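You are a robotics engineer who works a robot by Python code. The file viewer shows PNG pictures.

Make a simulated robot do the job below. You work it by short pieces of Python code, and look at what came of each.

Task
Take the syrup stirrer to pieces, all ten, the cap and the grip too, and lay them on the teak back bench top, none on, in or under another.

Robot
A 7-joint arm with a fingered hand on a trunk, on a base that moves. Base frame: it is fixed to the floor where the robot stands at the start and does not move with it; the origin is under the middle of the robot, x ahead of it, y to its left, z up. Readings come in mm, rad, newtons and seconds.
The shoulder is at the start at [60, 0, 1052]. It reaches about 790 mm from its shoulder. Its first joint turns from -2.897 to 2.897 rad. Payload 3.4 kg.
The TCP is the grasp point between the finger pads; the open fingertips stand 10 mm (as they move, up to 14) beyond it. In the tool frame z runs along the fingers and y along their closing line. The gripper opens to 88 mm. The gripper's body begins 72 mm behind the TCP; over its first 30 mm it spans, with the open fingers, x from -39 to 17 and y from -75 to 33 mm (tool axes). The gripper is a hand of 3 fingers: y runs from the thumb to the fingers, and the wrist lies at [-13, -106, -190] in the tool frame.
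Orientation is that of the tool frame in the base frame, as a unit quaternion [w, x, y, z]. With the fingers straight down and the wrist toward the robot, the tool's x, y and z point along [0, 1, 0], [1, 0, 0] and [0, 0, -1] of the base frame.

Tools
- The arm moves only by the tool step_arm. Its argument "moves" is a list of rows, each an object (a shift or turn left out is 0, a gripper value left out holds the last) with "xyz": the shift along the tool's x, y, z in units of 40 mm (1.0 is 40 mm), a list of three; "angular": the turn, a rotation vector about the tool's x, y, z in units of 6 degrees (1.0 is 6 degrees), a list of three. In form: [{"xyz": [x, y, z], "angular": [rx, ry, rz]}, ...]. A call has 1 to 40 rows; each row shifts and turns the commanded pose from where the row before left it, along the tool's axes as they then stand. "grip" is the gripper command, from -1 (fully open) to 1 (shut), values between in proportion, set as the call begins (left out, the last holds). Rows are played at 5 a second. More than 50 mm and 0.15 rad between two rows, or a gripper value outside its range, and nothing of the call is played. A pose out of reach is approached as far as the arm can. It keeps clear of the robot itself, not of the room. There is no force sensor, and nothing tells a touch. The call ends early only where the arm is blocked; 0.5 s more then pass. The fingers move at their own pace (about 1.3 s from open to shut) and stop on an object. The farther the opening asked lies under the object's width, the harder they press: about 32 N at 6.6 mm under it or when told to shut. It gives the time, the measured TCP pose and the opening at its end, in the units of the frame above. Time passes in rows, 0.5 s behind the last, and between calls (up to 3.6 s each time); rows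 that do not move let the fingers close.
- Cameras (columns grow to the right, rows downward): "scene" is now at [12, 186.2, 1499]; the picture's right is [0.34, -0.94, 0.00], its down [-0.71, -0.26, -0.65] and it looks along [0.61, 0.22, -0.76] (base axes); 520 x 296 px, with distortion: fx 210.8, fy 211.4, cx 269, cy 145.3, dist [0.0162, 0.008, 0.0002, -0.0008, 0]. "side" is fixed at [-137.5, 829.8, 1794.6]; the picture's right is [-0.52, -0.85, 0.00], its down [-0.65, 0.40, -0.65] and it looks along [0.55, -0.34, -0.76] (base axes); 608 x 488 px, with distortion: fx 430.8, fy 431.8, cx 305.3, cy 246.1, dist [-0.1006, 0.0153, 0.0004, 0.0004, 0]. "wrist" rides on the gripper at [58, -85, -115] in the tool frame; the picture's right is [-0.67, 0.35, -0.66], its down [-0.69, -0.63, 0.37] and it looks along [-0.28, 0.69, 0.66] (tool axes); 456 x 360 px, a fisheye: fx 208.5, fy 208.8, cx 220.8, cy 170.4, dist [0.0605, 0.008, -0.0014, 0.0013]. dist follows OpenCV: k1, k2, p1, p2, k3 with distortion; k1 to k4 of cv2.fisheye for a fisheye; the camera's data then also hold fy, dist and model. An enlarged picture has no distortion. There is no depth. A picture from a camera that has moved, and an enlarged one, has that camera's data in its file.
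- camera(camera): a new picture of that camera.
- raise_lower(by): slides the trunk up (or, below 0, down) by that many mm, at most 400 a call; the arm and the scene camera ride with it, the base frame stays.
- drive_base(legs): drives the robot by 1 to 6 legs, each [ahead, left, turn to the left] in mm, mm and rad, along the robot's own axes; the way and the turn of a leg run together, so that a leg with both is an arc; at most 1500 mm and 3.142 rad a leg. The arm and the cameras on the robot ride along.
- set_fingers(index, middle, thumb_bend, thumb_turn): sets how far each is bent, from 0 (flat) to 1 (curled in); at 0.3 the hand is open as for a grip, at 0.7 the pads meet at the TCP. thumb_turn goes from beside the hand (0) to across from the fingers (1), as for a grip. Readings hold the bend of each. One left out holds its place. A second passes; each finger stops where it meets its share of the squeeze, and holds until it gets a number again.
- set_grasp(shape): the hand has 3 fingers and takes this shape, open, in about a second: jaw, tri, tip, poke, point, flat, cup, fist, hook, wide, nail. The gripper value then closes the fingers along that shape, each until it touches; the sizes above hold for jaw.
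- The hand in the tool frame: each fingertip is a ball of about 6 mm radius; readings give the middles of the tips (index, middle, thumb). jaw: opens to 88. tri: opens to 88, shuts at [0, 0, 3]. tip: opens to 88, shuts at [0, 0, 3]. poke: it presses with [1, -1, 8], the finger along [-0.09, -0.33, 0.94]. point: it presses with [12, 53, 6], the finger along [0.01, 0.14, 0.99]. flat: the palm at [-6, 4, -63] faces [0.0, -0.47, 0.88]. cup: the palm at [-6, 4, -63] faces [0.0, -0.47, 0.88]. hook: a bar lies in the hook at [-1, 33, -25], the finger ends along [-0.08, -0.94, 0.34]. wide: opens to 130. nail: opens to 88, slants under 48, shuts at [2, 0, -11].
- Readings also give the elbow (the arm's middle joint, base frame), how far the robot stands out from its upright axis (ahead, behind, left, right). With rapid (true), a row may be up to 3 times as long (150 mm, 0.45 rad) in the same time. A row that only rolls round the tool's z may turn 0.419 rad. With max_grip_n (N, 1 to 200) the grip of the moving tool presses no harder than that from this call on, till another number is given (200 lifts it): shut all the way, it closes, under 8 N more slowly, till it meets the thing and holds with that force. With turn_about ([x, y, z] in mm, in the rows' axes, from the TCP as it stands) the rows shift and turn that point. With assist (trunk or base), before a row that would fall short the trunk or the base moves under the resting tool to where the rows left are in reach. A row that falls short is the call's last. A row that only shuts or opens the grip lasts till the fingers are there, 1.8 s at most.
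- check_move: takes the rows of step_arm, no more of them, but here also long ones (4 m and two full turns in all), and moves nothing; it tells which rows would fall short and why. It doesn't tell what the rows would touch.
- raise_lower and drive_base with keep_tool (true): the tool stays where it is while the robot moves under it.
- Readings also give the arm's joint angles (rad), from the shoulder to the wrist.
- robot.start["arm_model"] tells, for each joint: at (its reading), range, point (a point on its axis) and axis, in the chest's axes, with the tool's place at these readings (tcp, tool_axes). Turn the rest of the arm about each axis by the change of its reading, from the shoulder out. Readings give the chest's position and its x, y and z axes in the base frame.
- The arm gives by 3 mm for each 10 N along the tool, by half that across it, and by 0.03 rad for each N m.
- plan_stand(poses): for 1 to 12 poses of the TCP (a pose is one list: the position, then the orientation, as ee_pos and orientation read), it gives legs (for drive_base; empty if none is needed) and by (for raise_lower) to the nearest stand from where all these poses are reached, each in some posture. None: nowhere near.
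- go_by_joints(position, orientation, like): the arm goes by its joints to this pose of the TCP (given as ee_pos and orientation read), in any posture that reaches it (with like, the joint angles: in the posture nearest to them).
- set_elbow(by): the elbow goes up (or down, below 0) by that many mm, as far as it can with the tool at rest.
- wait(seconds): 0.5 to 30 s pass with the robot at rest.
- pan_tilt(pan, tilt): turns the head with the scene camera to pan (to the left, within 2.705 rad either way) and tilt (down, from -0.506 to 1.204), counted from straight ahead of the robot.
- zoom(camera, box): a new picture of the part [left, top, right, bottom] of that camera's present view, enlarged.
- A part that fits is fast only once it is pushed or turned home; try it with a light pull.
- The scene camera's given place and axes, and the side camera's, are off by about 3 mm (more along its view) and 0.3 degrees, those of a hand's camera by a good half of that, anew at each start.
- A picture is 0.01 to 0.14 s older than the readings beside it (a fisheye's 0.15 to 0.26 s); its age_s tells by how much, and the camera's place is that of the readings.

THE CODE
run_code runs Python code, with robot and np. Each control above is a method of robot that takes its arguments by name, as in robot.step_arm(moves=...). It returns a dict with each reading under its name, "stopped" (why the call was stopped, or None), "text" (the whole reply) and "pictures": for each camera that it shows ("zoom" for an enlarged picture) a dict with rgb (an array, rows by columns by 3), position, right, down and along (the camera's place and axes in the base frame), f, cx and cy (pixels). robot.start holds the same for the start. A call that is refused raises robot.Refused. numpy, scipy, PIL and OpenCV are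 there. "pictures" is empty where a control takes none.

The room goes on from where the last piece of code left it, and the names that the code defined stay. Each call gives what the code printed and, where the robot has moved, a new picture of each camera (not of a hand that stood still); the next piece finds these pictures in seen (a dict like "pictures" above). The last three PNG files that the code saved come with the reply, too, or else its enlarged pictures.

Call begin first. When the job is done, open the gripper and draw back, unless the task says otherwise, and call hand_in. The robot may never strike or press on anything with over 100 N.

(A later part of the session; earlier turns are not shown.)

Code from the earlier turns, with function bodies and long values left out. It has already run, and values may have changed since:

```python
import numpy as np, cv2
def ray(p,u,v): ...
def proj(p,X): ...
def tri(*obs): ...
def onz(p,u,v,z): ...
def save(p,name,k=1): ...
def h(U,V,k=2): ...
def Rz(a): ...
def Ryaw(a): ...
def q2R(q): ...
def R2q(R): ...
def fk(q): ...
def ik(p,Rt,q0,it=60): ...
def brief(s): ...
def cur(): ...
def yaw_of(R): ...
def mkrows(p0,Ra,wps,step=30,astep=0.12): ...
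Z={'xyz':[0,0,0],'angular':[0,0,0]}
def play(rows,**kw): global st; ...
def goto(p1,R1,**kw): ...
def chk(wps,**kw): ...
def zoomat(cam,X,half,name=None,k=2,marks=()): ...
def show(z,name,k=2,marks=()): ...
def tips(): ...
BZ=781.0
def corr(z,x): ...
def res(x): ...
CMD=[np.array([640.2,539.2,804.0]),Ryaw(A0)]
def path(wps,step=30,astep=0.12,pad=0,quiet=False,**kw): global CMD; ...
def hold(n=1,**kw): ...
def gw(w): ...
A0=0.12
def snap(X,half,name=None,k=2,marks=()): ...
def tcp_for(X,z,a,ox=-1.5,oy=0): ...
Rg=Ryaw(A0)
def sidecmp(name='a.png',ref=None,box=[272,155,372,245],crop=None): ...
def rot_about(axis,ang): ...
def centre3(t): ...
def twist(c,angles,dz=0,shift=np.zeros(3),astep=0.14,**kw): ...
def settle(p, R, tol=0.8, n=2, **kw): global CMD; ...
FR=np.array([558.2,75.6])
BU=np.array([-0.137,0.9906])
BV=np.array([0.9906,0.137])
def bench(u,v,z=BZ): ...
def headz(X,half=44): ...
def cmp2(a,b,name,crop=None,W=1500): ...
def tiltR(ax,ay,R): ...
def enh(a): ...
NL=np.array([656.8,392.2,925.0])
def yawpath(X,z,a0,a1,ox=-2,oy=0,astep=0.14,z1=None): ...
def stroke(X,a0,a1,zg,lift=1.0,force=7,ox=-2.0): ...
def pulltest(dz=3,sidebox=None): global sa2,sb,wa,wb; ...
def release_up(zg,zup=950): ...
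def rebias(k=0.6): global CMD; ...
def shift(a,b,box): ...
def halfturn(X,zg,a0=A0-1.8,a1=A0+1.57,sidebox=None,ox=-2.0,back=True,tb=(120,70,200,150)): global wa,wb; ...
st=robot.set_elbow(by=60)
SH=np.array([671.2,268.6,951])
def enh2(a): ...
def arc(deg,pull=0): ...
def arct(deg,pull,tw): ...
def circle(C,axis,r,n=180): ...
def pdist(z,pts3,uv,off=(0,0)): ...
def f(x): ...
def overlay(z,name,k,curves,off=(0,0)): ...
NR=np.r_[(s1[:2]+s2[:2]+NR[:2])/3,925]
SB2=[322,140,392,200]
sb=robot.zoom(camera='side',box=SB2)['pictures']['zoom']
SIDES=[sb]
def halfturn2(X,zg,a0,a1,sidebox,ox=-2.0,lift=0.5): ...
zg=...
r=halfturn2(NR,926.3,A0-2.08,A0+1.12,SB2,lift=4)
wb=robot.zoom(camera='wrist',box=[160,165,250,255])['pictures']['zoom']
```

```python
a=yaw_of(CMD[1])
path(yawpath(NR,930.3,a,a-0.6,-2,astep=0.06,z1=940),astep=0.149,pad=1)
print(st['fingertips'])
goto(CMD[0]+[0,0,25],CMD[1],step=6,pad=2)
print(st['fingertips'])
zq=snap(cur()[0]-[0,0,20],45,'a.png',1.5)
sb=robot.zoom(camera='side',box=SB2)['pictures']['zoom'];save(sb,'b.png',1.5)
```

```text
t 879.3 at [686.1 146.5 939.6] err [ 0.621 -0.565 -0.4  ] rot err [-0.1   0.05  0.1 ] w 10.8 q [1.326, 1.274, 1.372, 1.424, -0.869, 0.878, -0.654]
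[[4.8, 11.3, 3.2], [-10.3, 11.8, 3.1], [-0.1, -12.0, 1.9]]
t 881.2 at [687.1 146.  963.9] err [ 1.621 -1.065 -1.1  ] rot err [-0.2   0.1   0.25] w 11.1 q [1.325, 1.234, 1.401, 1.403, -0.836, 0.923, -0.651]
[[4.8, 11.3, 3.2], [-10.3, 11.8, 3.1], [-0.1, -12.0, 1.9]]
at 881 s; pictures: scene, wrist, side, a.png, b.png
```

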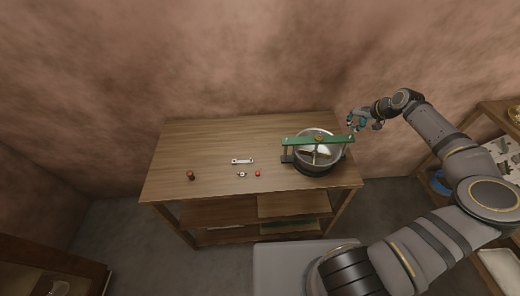

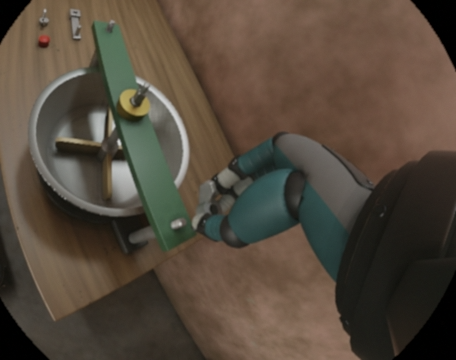

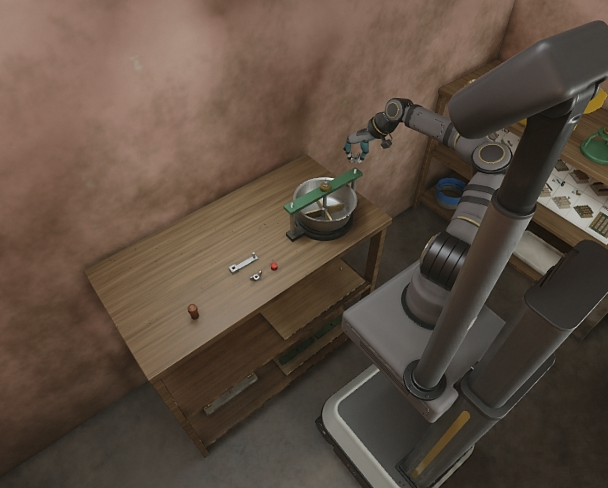

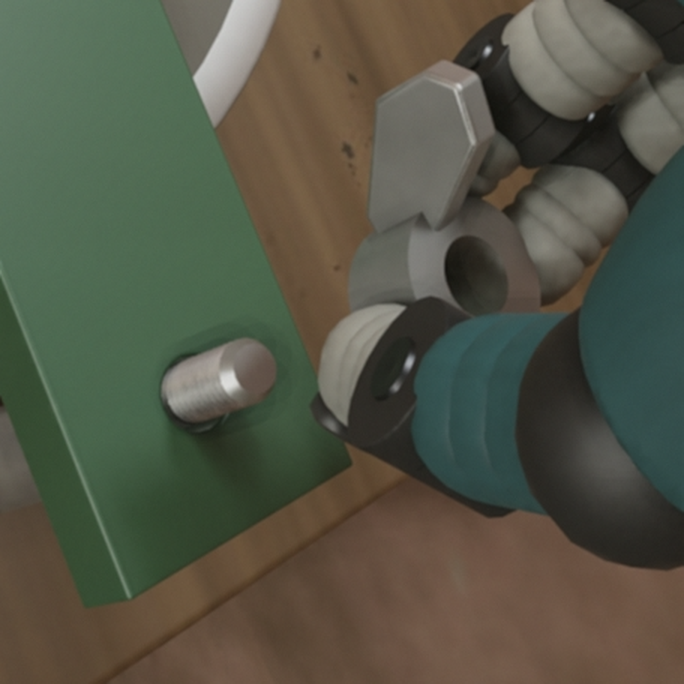

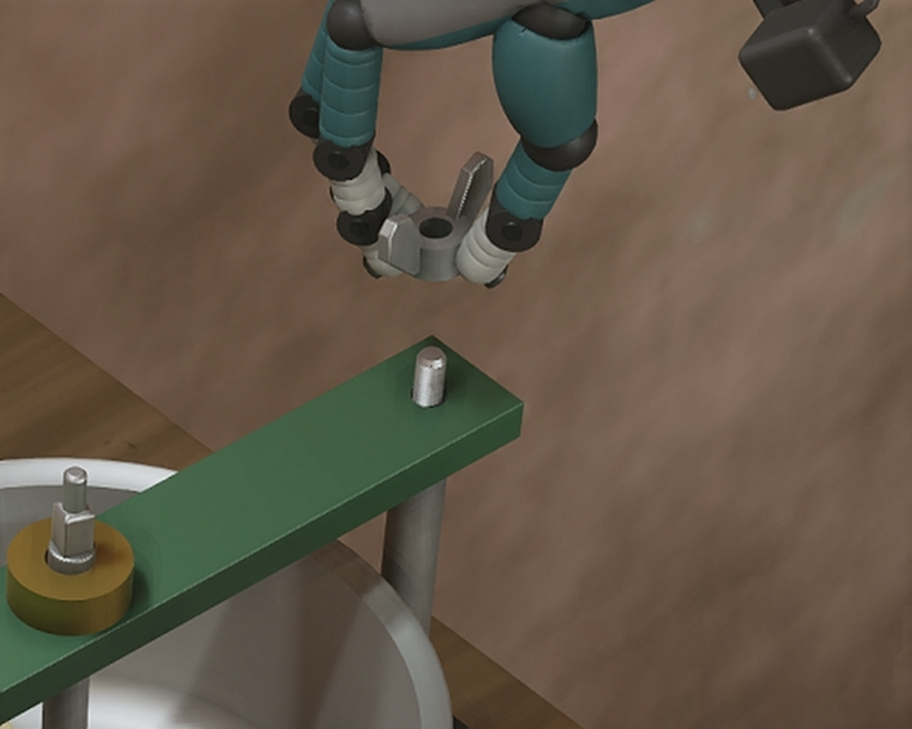

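```python
goto(CMD[0]+[-10,20,35],CMD[1],step=12,pad=1)
st=robot.set_elbow(by=150);print(st['joint angles'],st['elbow'],st['gripper_width']);rebias()
P_n2=bench(560,80);Rn=Ryaw(0.35)
path([(np.array([640,330,1000.]),Ryaw(0.3)),(np.r_[P_n2[:2],960],Rn),(P_n2+[0,0,50],Rn),(P_n2+[0,0,22],Rn,10)],step=22,pad=3);rebias()
print(st['fingertips'])
zq=snap(cur()[0],45,'a.png',1.3)
if st['gripper_width']>7:
    goto(P_n2+[0,0,10.8],Rn,step=2.5,pad=2)
    hold(1,grip=gw(38));hold(1)
    goto(P_n2+[0,0,70],Rn,step=15,pad=2)
    zq=snap(P_n2,45,'b.png',1.3,[P_n2])
```

```text
t 882.8 at [676.5 166.2 998.9] err [ 1.021 -0.865 -1.1  ] rot err [-0.2   0.1   0.25] w 11.8 q [1.358, 1.143, 1.45, 1.478, -0.798, 0.934, -0.583]
[0.888, 0.599, 0.492, 1.477, 0.387, 0.822, -1.281] [316.0, 176.8, 1287.2] 9.9
t 892.1 at [560.  639.8 800.9] err [-0.728 -1.496 -2.1  ] rot err [-0.23 -0.12 -0.1 ] w 11.4 q [-1.089, 0.935, -0.449, 1.695, -0.686, 0.038, 1.342]
[[4.7, 10.7, 2.8], [-8.9, 11.1, 2.9], [-0.2, -11.9, 1.5]]
t 893.4 at [559.5 642.7 790. ] err [-1.228  1.404 -1.8  ] rot err [-0.23 -0.12 -0.1 ] w 11.4 q [-1.1, 0.976, -0.459, 1.672, -0.672, 0.026, 1.354]
t 894.9 at [559.5 642.6 790. ] err [-1.228  1.304 -1.8  ] w 36.7 tips [[4.9, 24.9, 4.0], [-9.3, 25.1, 3.4], [0.3, -24.9, 3.2]] None
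t 895.1 at [559.4 642.6 790. ] err [-1.328  1.304 -1.8  ] w 36.8 tips [[4.9, 24.9, 4.0], [-9.3, 25.1, 3.4], [0.3, -24.9, 3.2]] None
t 896.7 at [561.  642.4 851.1] err [0.272 1.104 0.1  ] rot err [-0.23 -0.12 -0.1 ] w 36.8 q [-1.004, 0.766, -0.344, 1.731, -0.696, 0.154, 1.237]
at 897 s; pictures: scene, wrist, side, a.png, b.png
```

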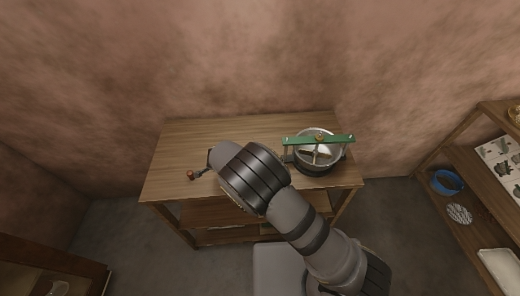

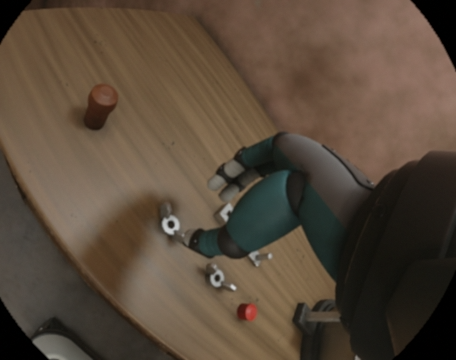

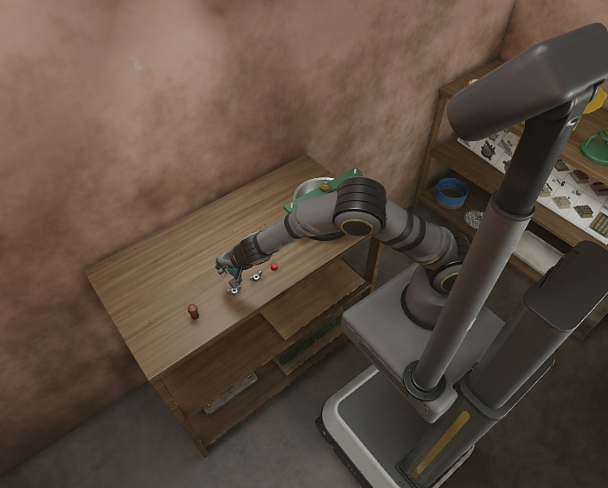

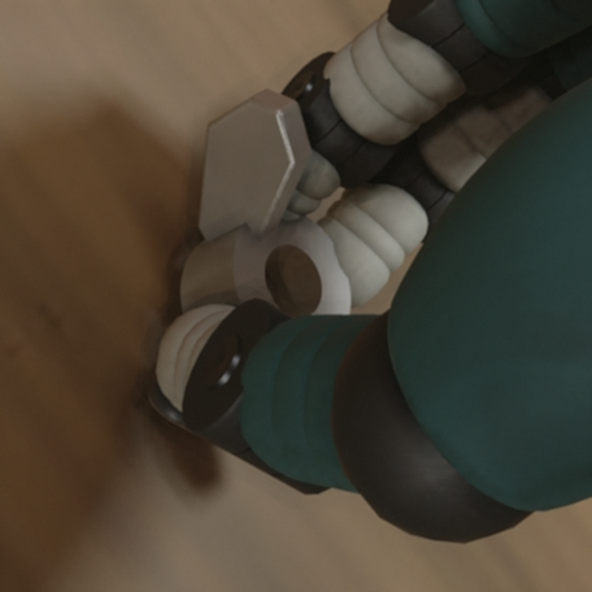

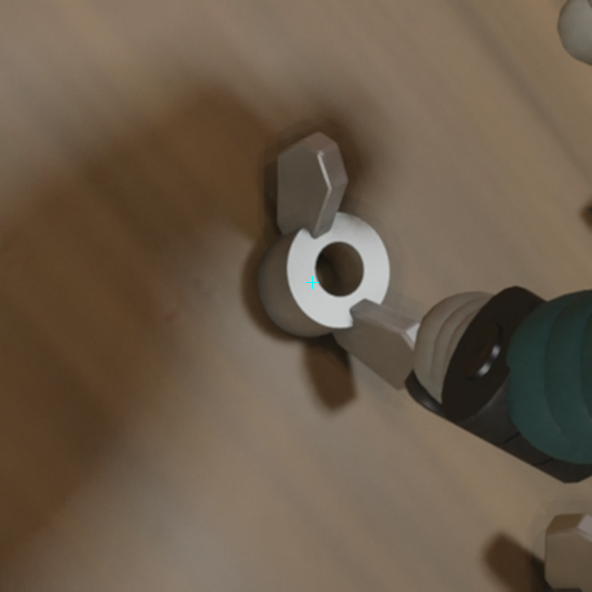

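```python
path([(P_n2+[0,0,200],Rn),(np.array([640,400,1000.]),Rg),(tcp_for(SH,1000,A0,-2),Rg),(tcp_for(SH,968,A0,-2),Rg,12)],pad=3,grip=gw(56));rebias()
zb=snap(SH-[0,0,25],50,'a.png',2,[SH])
overlay(zb,'a.png',2,[circle(np.r_[SH[:2],923],[0,0,1],15.5),circle(np.r_[SH[:2],911.5],[0,0,1],15.5)])
```

```text
t 901.8 at [670.5 270.3 967.3] err [-0.461 -0.286 -0.7  ] rot err [ 0.25 -0.07  0.34] w 55.0 q [0.407, 0.37, 0.23, 1.878, 0.232, 0.278, -0.442]
at 902 s; pictures: scene, wrist, side, a.png
```

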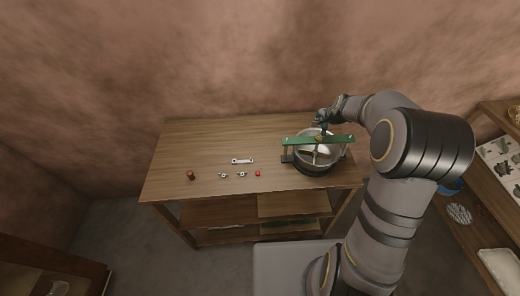

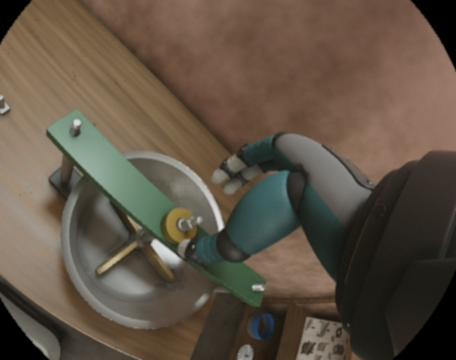

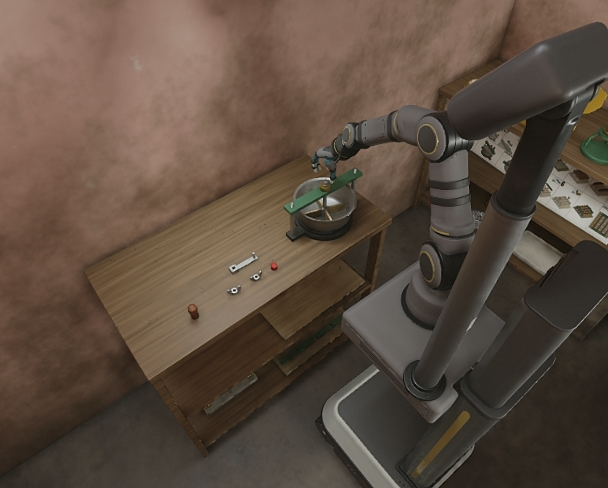

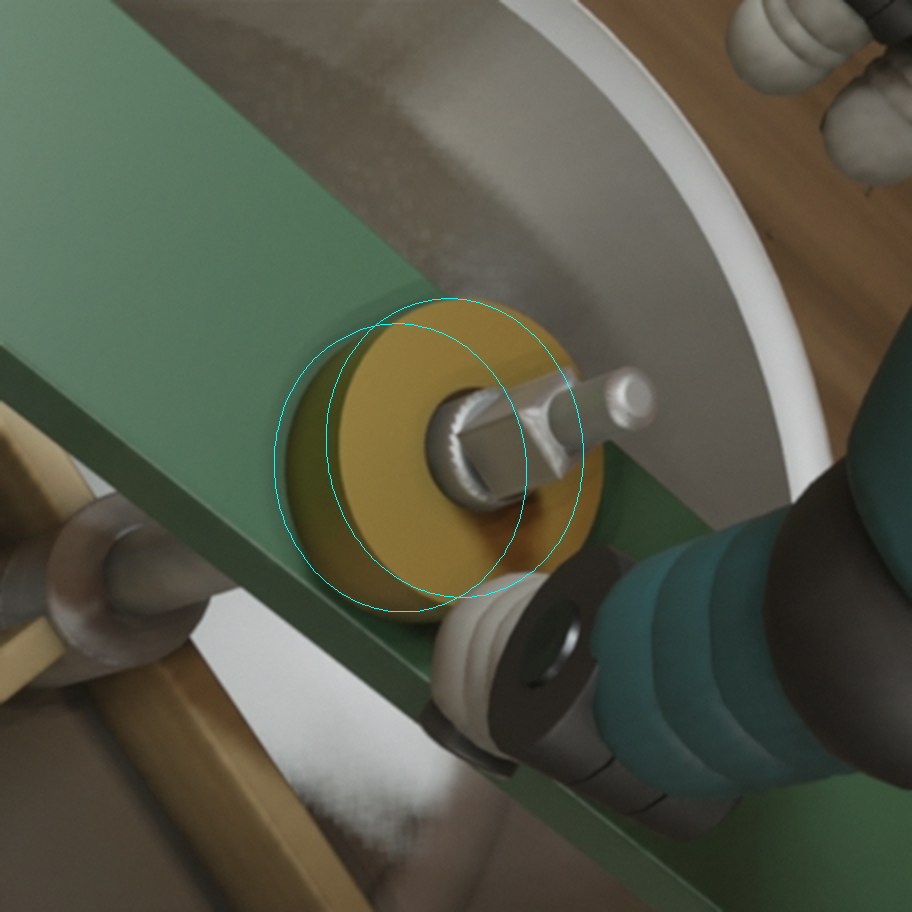

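```python
b=onz(zb,*h(472,452),924);print(b)
BU_=np.r_[(b[:2]+SH[:2])/2,923]
path([(tcp_for(BU_,935,A0,-1.5),Rg,10),(tcp_for(BU_,921.5,A0,-1.5),Rg,4)],pad=2)
hold(1,grip=1,max_grip_n=7);hold(1)
hold(2,grip=1,max_grip_n=12)
c,rad=centre3(st['fingertips']);print(c,rad)
zref=robot.zoom(camera='side',box=[272,155,372,245])['pictures']['zoom']
path(yawpath(BU_,921.5,A0,A0+0.3,-1.5,astep=0.05,z1=927.5),astep=0.149,pad=2)
print(st['fingertips'])
z=sidecmp('a.png',ref=zref,crop=(80,20,560,400))
zq=snap(SH-[0,0,30],55,'b.png',1.5)
```

```text
[670.819 267.408 924.   ]
t 904.2 at [672.5 270.4 921.4] err [ 1.67   0.907 -0.1  ] rot err [-0.15 -0.17  0.02] w 55.0 q [0.422, 0.473, 0.251, 1.906, 0.234, 0.148, -0.471]
t 906.1 at [672.2 271.6 922.5] err [1.37  2.107 1.   ] w 26.2 tips [[5.6, 16.8, 3.9], [-9.2, 19.1, 3.1], [0.1, -20.6, 2.1]] None
t 906.4 at [672.3 271.4 922.5] err [1.47  1.907 1.   ] w 26.3 tips [[5.6, 16.8, 3.9], [-9.2, 19.1, 3.1], [0.1, -20.6, 2.1]] None
t 907.1 at [672.2 271.5 922.6] err [1.37  2.007 1.1  ] w 24.8 tips [[5.1, 16.4, 3.0], [-10.2, 17.6, 3.9], [0.1, -20.6, 2.1]] None
[-3.978 -1.211] 19.813240621146015
t 909.0 at [670.9 269.1 928.7] err [ 0.502 -0.274  1.2  ] rot err [-0.13  0.22 -0.14] w 24.8 q [0.773, 0.574, 0.597, 1.827, 0.213, 0.298, -0.838]
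[[5.1, 16.4, 3.0], [-9.0, 18.1, 2.8], [0.1, -20.6, 2.1]]
at 909 s; pictures: scene, wrist, side, a.png, b.png
```

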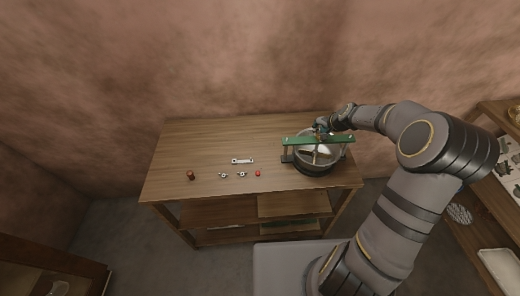

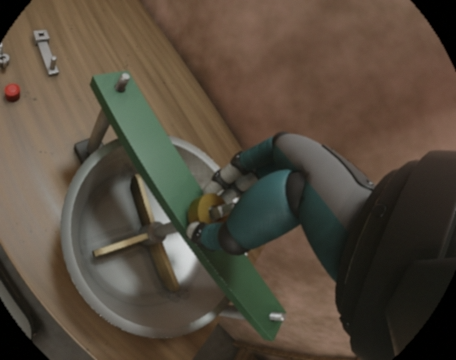

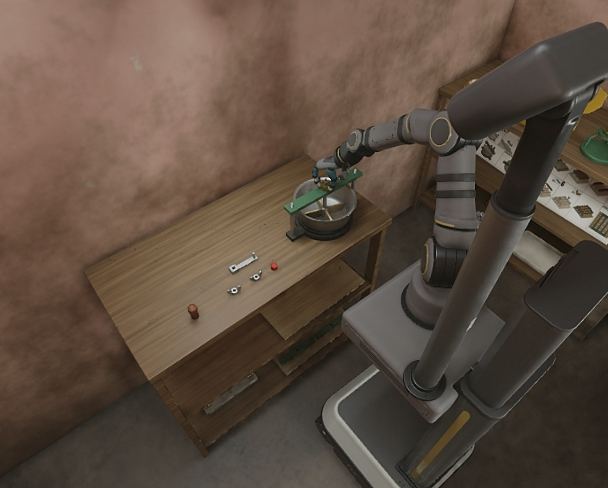

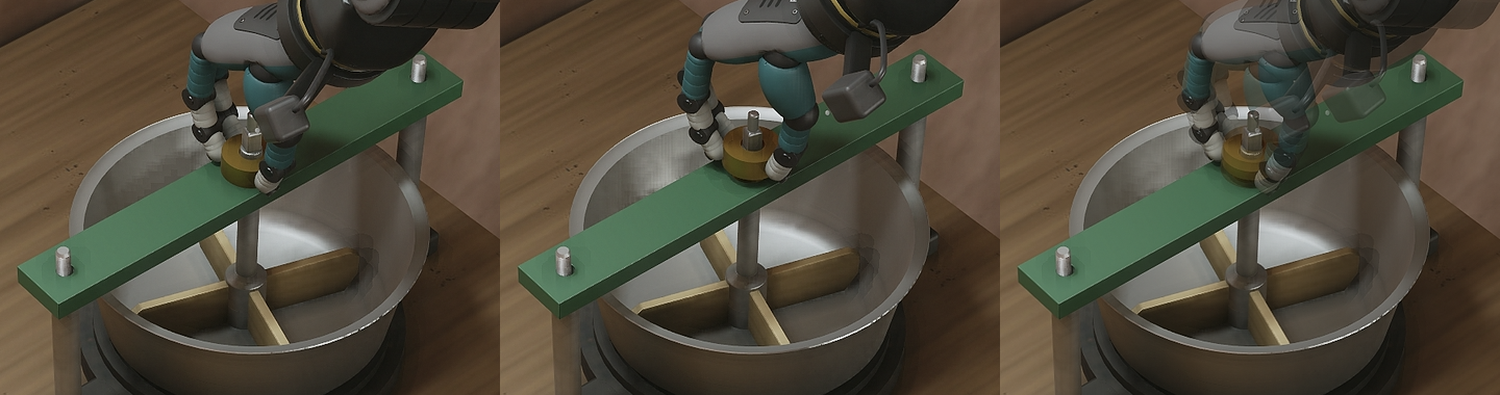

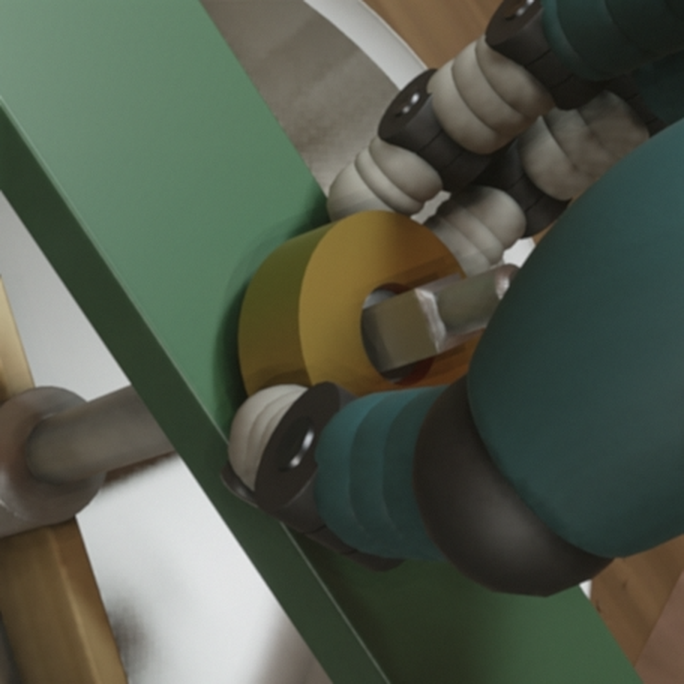

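```python
path(yawpath(BU_,927.5,A0+0.3,A0,-1.5,astep=0.04,z1=942),astep=0.149,pad=2)
z=sidecmp('a.png',ref=zref,crop=(180,20,460,400))
s=shift(zref,z,(280,260,350,330));print(s)
if abs(s[1])<4:
    goto(CMD[0]+[0,0,30],Rg,step=3,pad=1)
    goto(CMD[0]+[0,0,30],Rg,step=6,pad=2)
    print(st['fingertips'])
    z=sidecmp('b.png',ref=zref,crop=(180,0,460,400))
    zq=snap(cur()[0]-[0,0,20],55,'c.png',1.5)
```

```text
t 911.5 at [672.1 269.7 943.3] err [1.27  0.207 1.3  ] rot err [-0.33  0.14  0.18] w 23.9 q [0.415, 0.426, 0.246, 1.892, 0.19, 0.209, -0.417]
(0, 0, 0.99)
t 914.1 at [669.4 269.7 972.7] err [-1.43   0.207  0.7  ] rot err [-0.33  0.14  0.18] w 24.0 q [0.407, 0.358, 0.234, 1.878, 0.187, 0.29, -0.396]
t 915.5 at [ 671.4  270.6 1002.4] err [0.57  1.107 0.4  ] rot err [-0.33  0.14  0.18] w 24.0 q [0.398, 0.304, 0.222, 1.841, 0.178, 0.38, -0.372]
[[6.6, 15.7, 3.6], [-9.0, 18.1, 2.8], [0.1, -20.6, 2.1]]
at 916 s; pictures: scene, wrist, side, a.png, b.png, c.png
```

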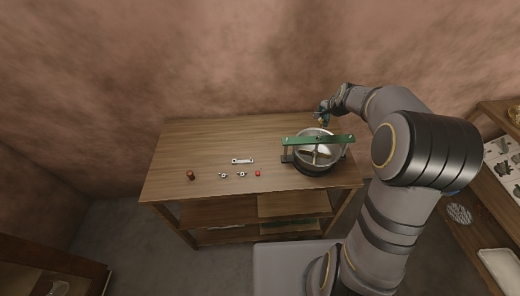

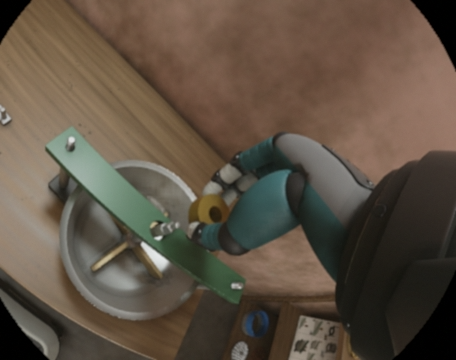

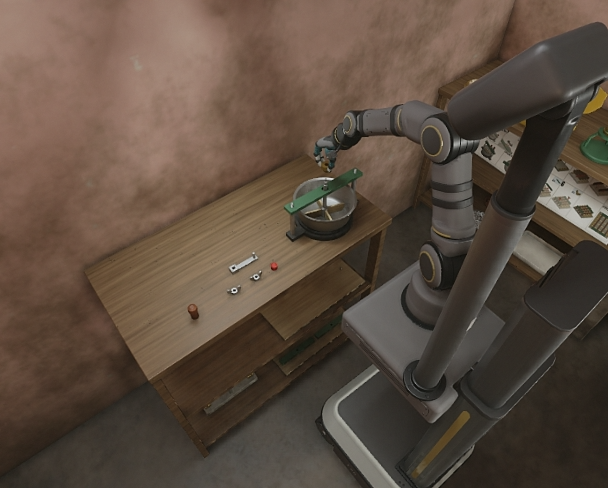

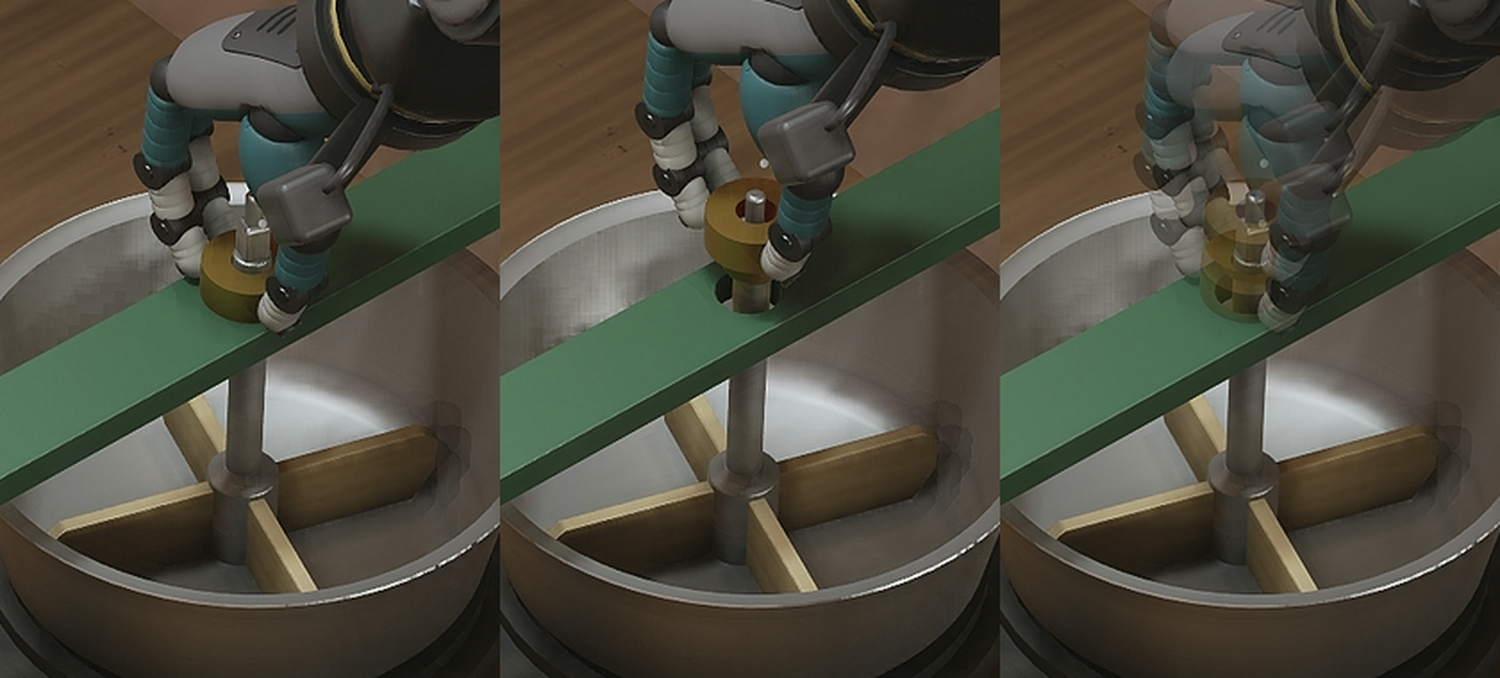

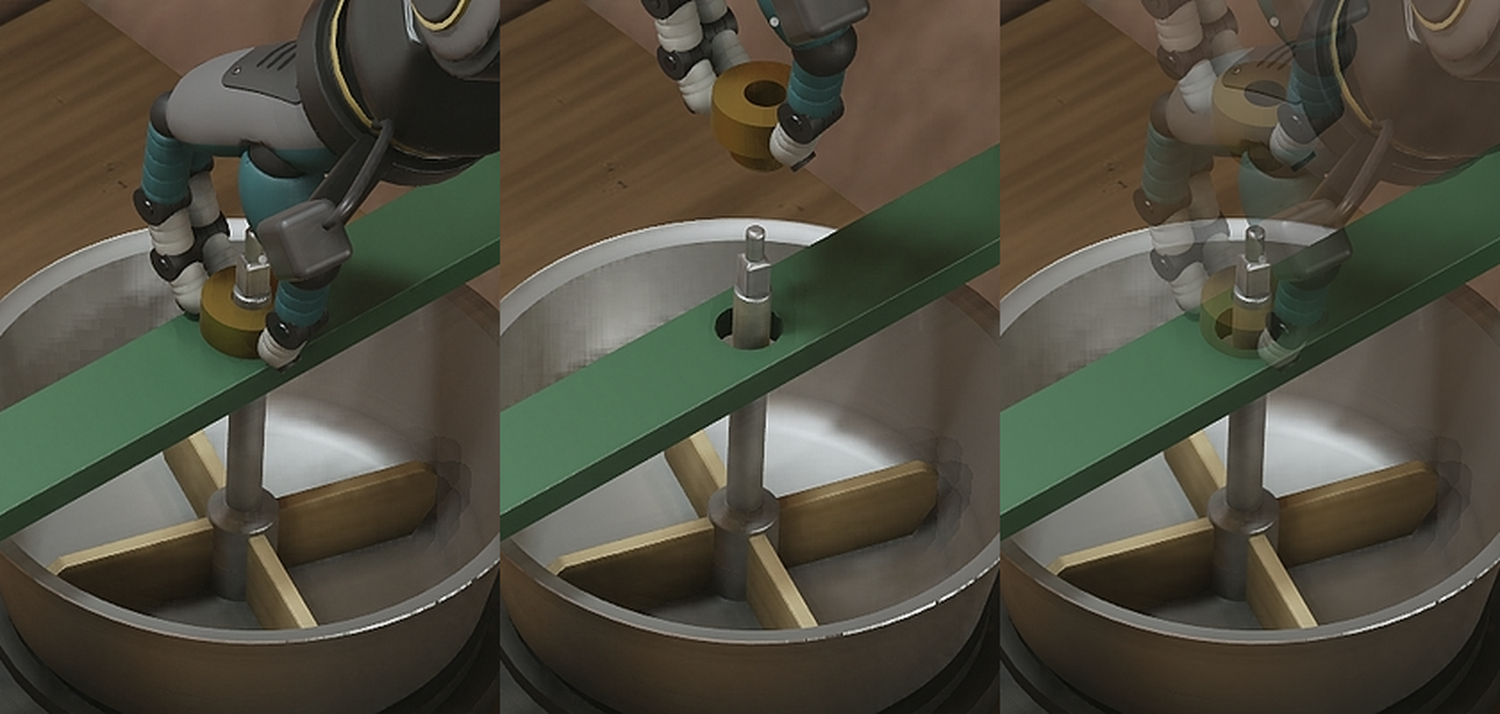

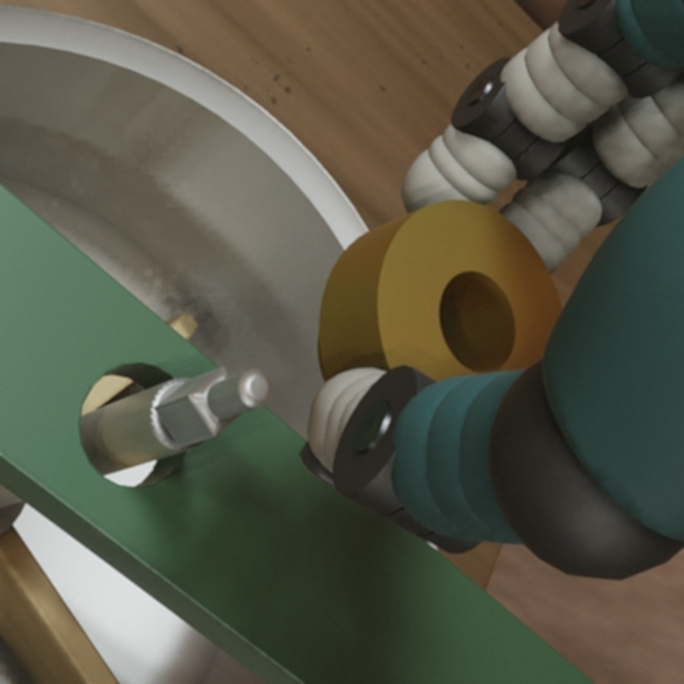

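```python
P_b=bench(610,155);Rn=Ryaw(0.45)
path([(np.array([640,480,1000.]),Ryaw(0.3)),(np.r_[P_b[:2],900],Rn),(P_b+[0,0,45],Rn,15),(P_b+[0,0,32],Rn,8)],step=22,pad=3);rebias()
print(st['fingertips'])
zq=snap(cur()[0],45,'a.png',1.3)
zs_b=zoomat('side',cur()[0],40,'b.png',1.5)
```

```text
t 922.0 at [628.3 702.8 812.3] err [ 0.127  1.699 -0.7  ] rot err [-0.02 -0.26  0.05] w 23.2 q [-0.777, 1.114, -0.148, 1.164, -0.394, 0.286, 0.75]
[[4.4, 14.6, 3.4], [-9.0, 18.1, 2.8], [0.1, -20.6, 2.1]]
at 922 s; pictures: scene, wrist, side, a.png, b.png
```

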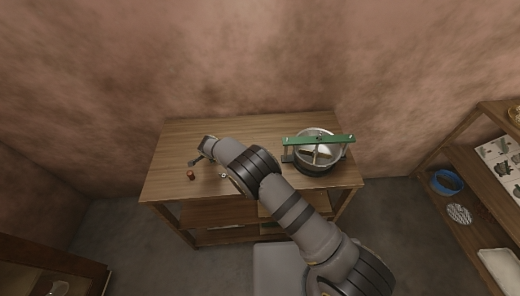

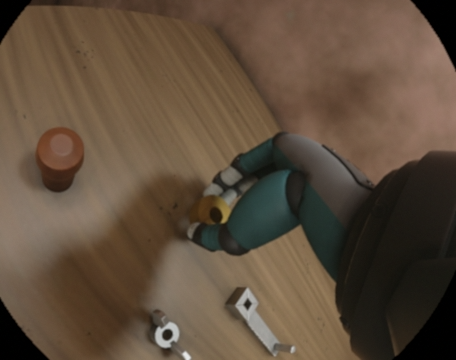

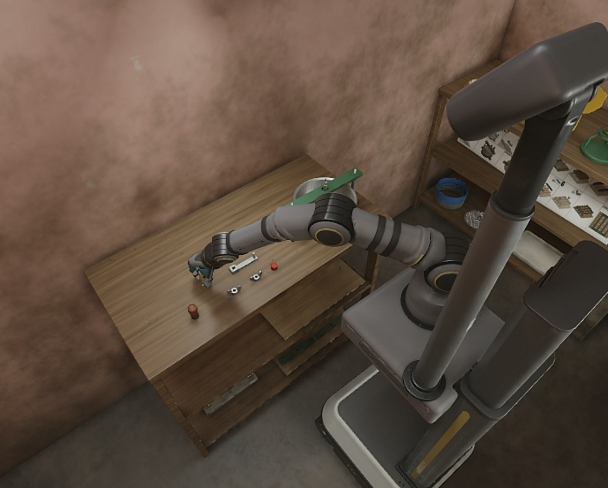

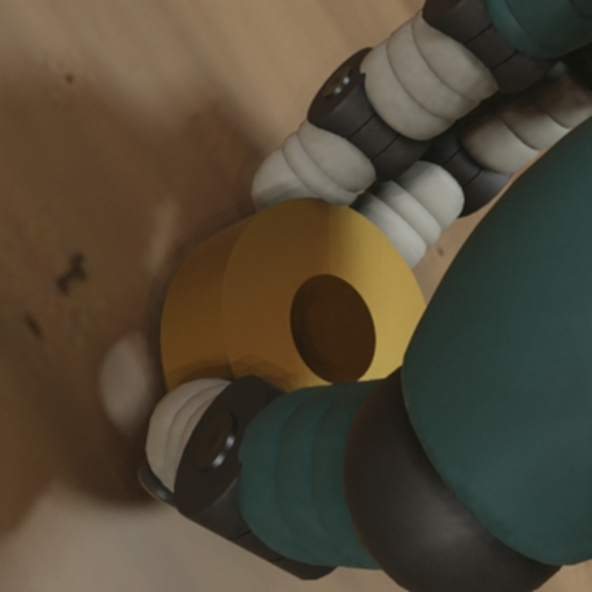

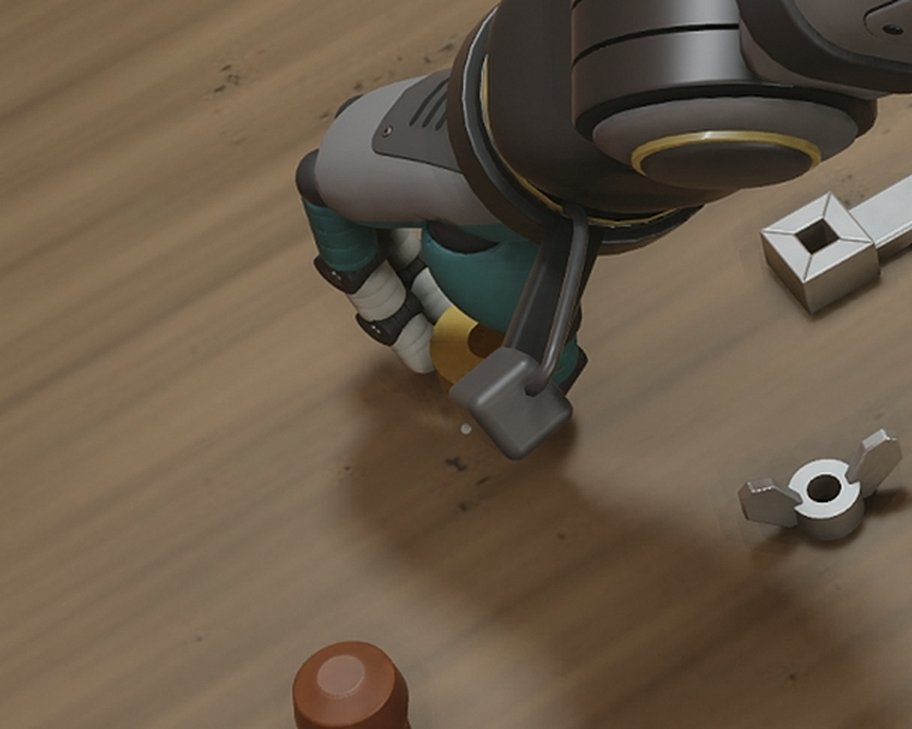

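```python
goto(P_b+[0,0,21.5],Rn,step=2.5,pad=2)
hold(1,grip=1,max_grip_n=4)
hold(1,grip=gw(55));hold(1)
goto(P_b+[0,0,80],Rn,step=12,pad=2)
zq=snap(P_b,50,'a.png',1.3,[P_b])
path([(P_b+[0,0,200],Rn),(np.array([640,400,1020.]),Rg),(tcp_for(SH,1020,A0,-2),Rg)],pad=3,grip=gw(62));rebias()
zb2=snap(SH-[0,0,40],115,'b.png',2,[SH,NL,NR])
```

```text
t 923.8 at [629.6 700.8 802.6] err [ 1.427 -0.301  0.1  ] rot err [-0.12 -0.19  0.05] w 23.2 q [-0.777, 1.136, -0.155, 1.157, -0.394, 0.272, 0.757]
t 924.6 at [629.4 700.8 802.8] err [ 1.227 -0.301  0.3  ] w 24.9 tips [[5.5, 16.7, 2.9], [-9.0, 18.1, 2.8], [0.5, -21.3, 2.1]] None
t 925.9 at [629.4 700.8 803.1] err [ 1.227 -0.301  0.6  ] w 53.6 tips [[5.0, 33.2, 2.7], [-10.3, 33.3, 3.6], [-0.5, -33.5, 1.6]] None
t 926.2 at [629.4 700.8 803.1] err [ 1.227 -0.301  0.6  ] w 53.9 tips [[5.0, 33.2, 2.7], [-10.4, 33.9, 3.9], [-0.5, -33.5, 1.6]] None
t 927.9 at [627.6 701.9 861.9] err [-0.573  0.799  0.9  ] rot err [-0.33  0.34 -0.05] w 54.0 q [-0.745, 0.986, -0.101, 1.216, -0.384, 0.363, 0.688]
t 932.5 at [ 671.1  271.5 1020. ] err [0.139 0.914 0.   ] rot err [-0.1   0.24  0.02] w 61.1 q [0.213, 0.264, 0.014, 1.819, 0.29, 0.442, -0.44]
at 933 s; pictures: scene, wrist, side, a.png, b.png
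```

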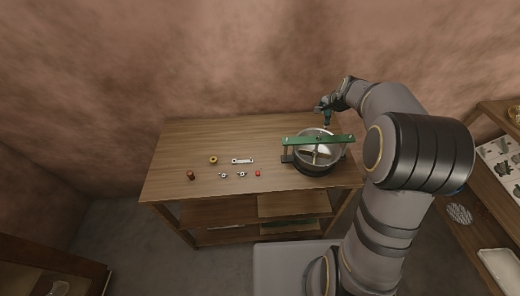

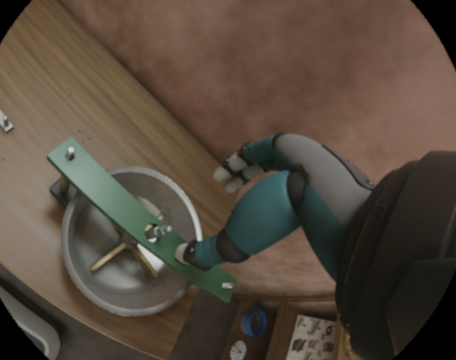

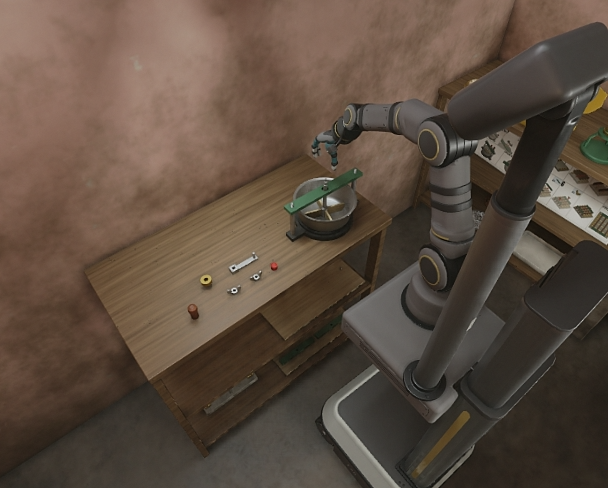

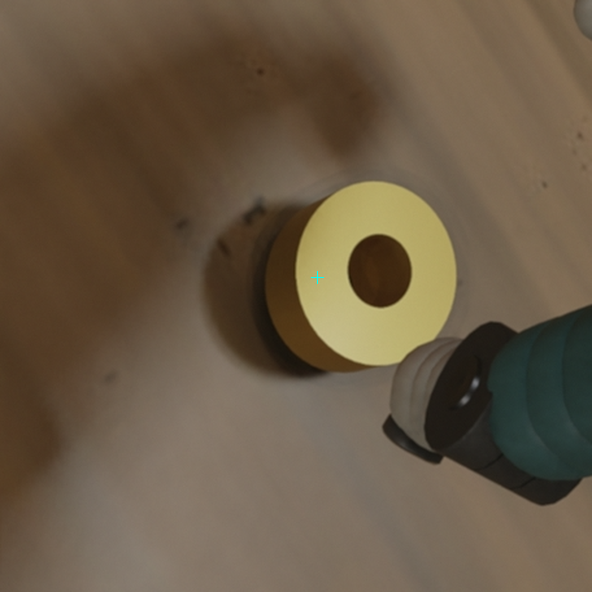

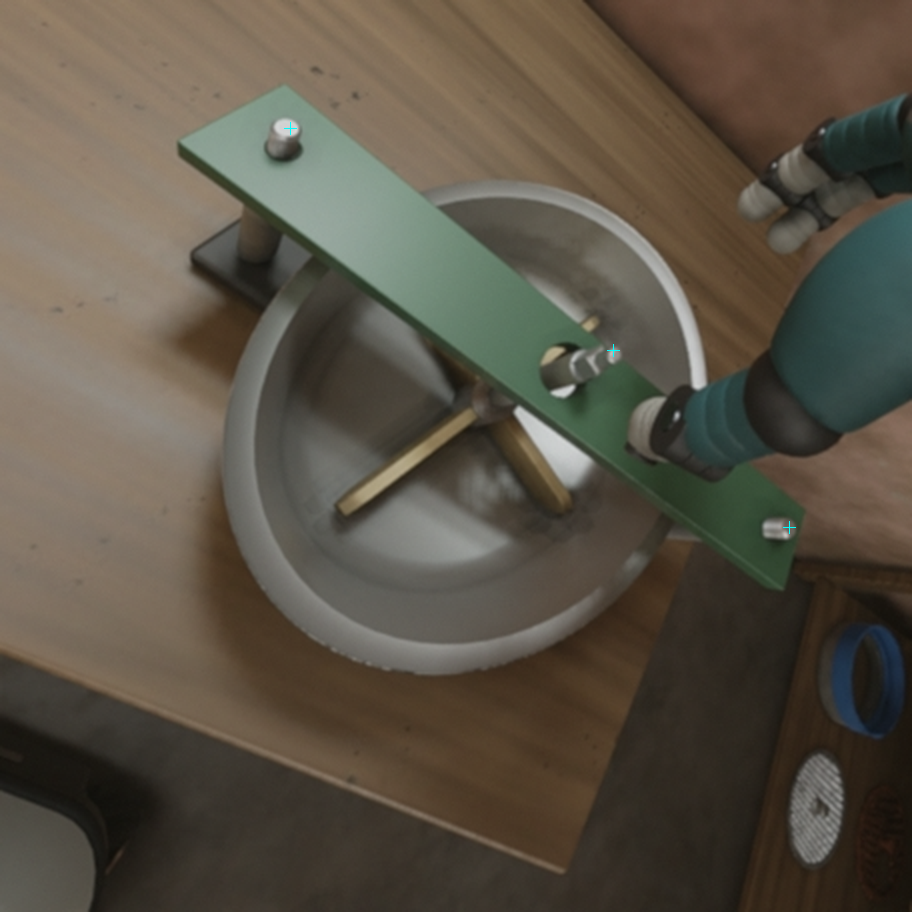

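```python
sd=seen['side'];sc=seen['scene']
def tob(X): d=np.array(X[:2])-FR;return np.array([d@BU,d@BV,X[2]])
X,e=tri((sd,342,318),(sc,254,244));print('chest FL',X,e,tob(X))
print('base corner',tob(onz(sd,316,424,30)),tob(onz(sd,325,405,250)))
print(st['robot x, y, heading'],st['stands out'],tob(np.r_[st['robot x, y, heading'][:2],0]))
for n,uv in [('BL',(164,120)),('BR',(333,112)),('FL',(138,202)),('FR',(364,184))]:
    print(n,tob(onz(sc,*uv,BZ)))
robot.zoom(camera='side',box=[280,230,500,480]);
```

```text
chest FL [275.294 480.035 913.954] [6.7, 6.7] [ 439.391 -224.839  913.954]
base corner [ 449.054 -176.102   30.   ] [ 428.468 -195.59   250.   ]
[122.5, 274.5, 0.1] [606.0, 279.0, 271.0, 277.0] [ 256.721 -404.355    0.   ]
BL [884.154 451.266 781.   ]
BR [  1.393 440.043 781.   ]
FL [877.339   4.063 781.   ]
FR [ -3.422   6.175 781.   ]
at 933 s; pictures: 792_zoom.png
```

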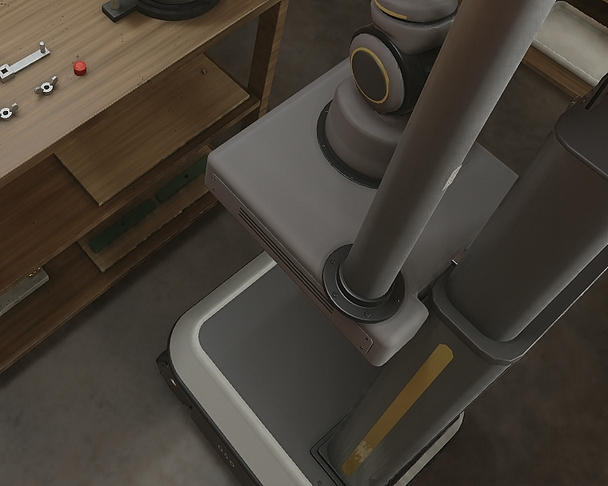

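```python
st=robot.drive_base(legs=[[55,215,0]]);print(st['stopped'],st['robot x, y, heading'],st['ee_pos'])
st=robot.wait(seconds=0.6)
CMD=list(cur())
robot.pan_tilt(pan=-0.35,tilt=0.95)
goto(tcp_for(SH,1020,A0,-2),Rg,pad=3);rebias(0.8)
zb3=snap(SH-[0,0,40],115,'a.png',2,[SH,NL,NR])
goto(tcp_for(SH,1010,A0,-2)+[30,-30,0],Ryaw(A0-0.9),pad=3);rebias(0.5)
zb4=snap(SH-[0,0,40],115,'b.png',2,[SH,NL,NR])
```

```text
None [152.8, 497.9, 0.104] [702.9, 490.8, 1021.1]
t 939.1 at [ 671.6  269.1 1020.1] err [ 0.639 -1.486  0.1  ] rot err [-0.17  0.15 -0.23] w 61.1 q [0.759, 0.452, 0.037, 1.557, 0.625, 0.731, -1.133]
t 941.4 at [ 700.7  242.4 1008.5] err [-0.261  1.814 -1.5  ] rot err [ 0.26 -0.02  0.23] w 61.1 q [0.127, 0.567, -0.576, 1.522, 0.194, 0.515, 0.208]
at 941 s; pictures: scene, wrist, side, a.png, b.png
```

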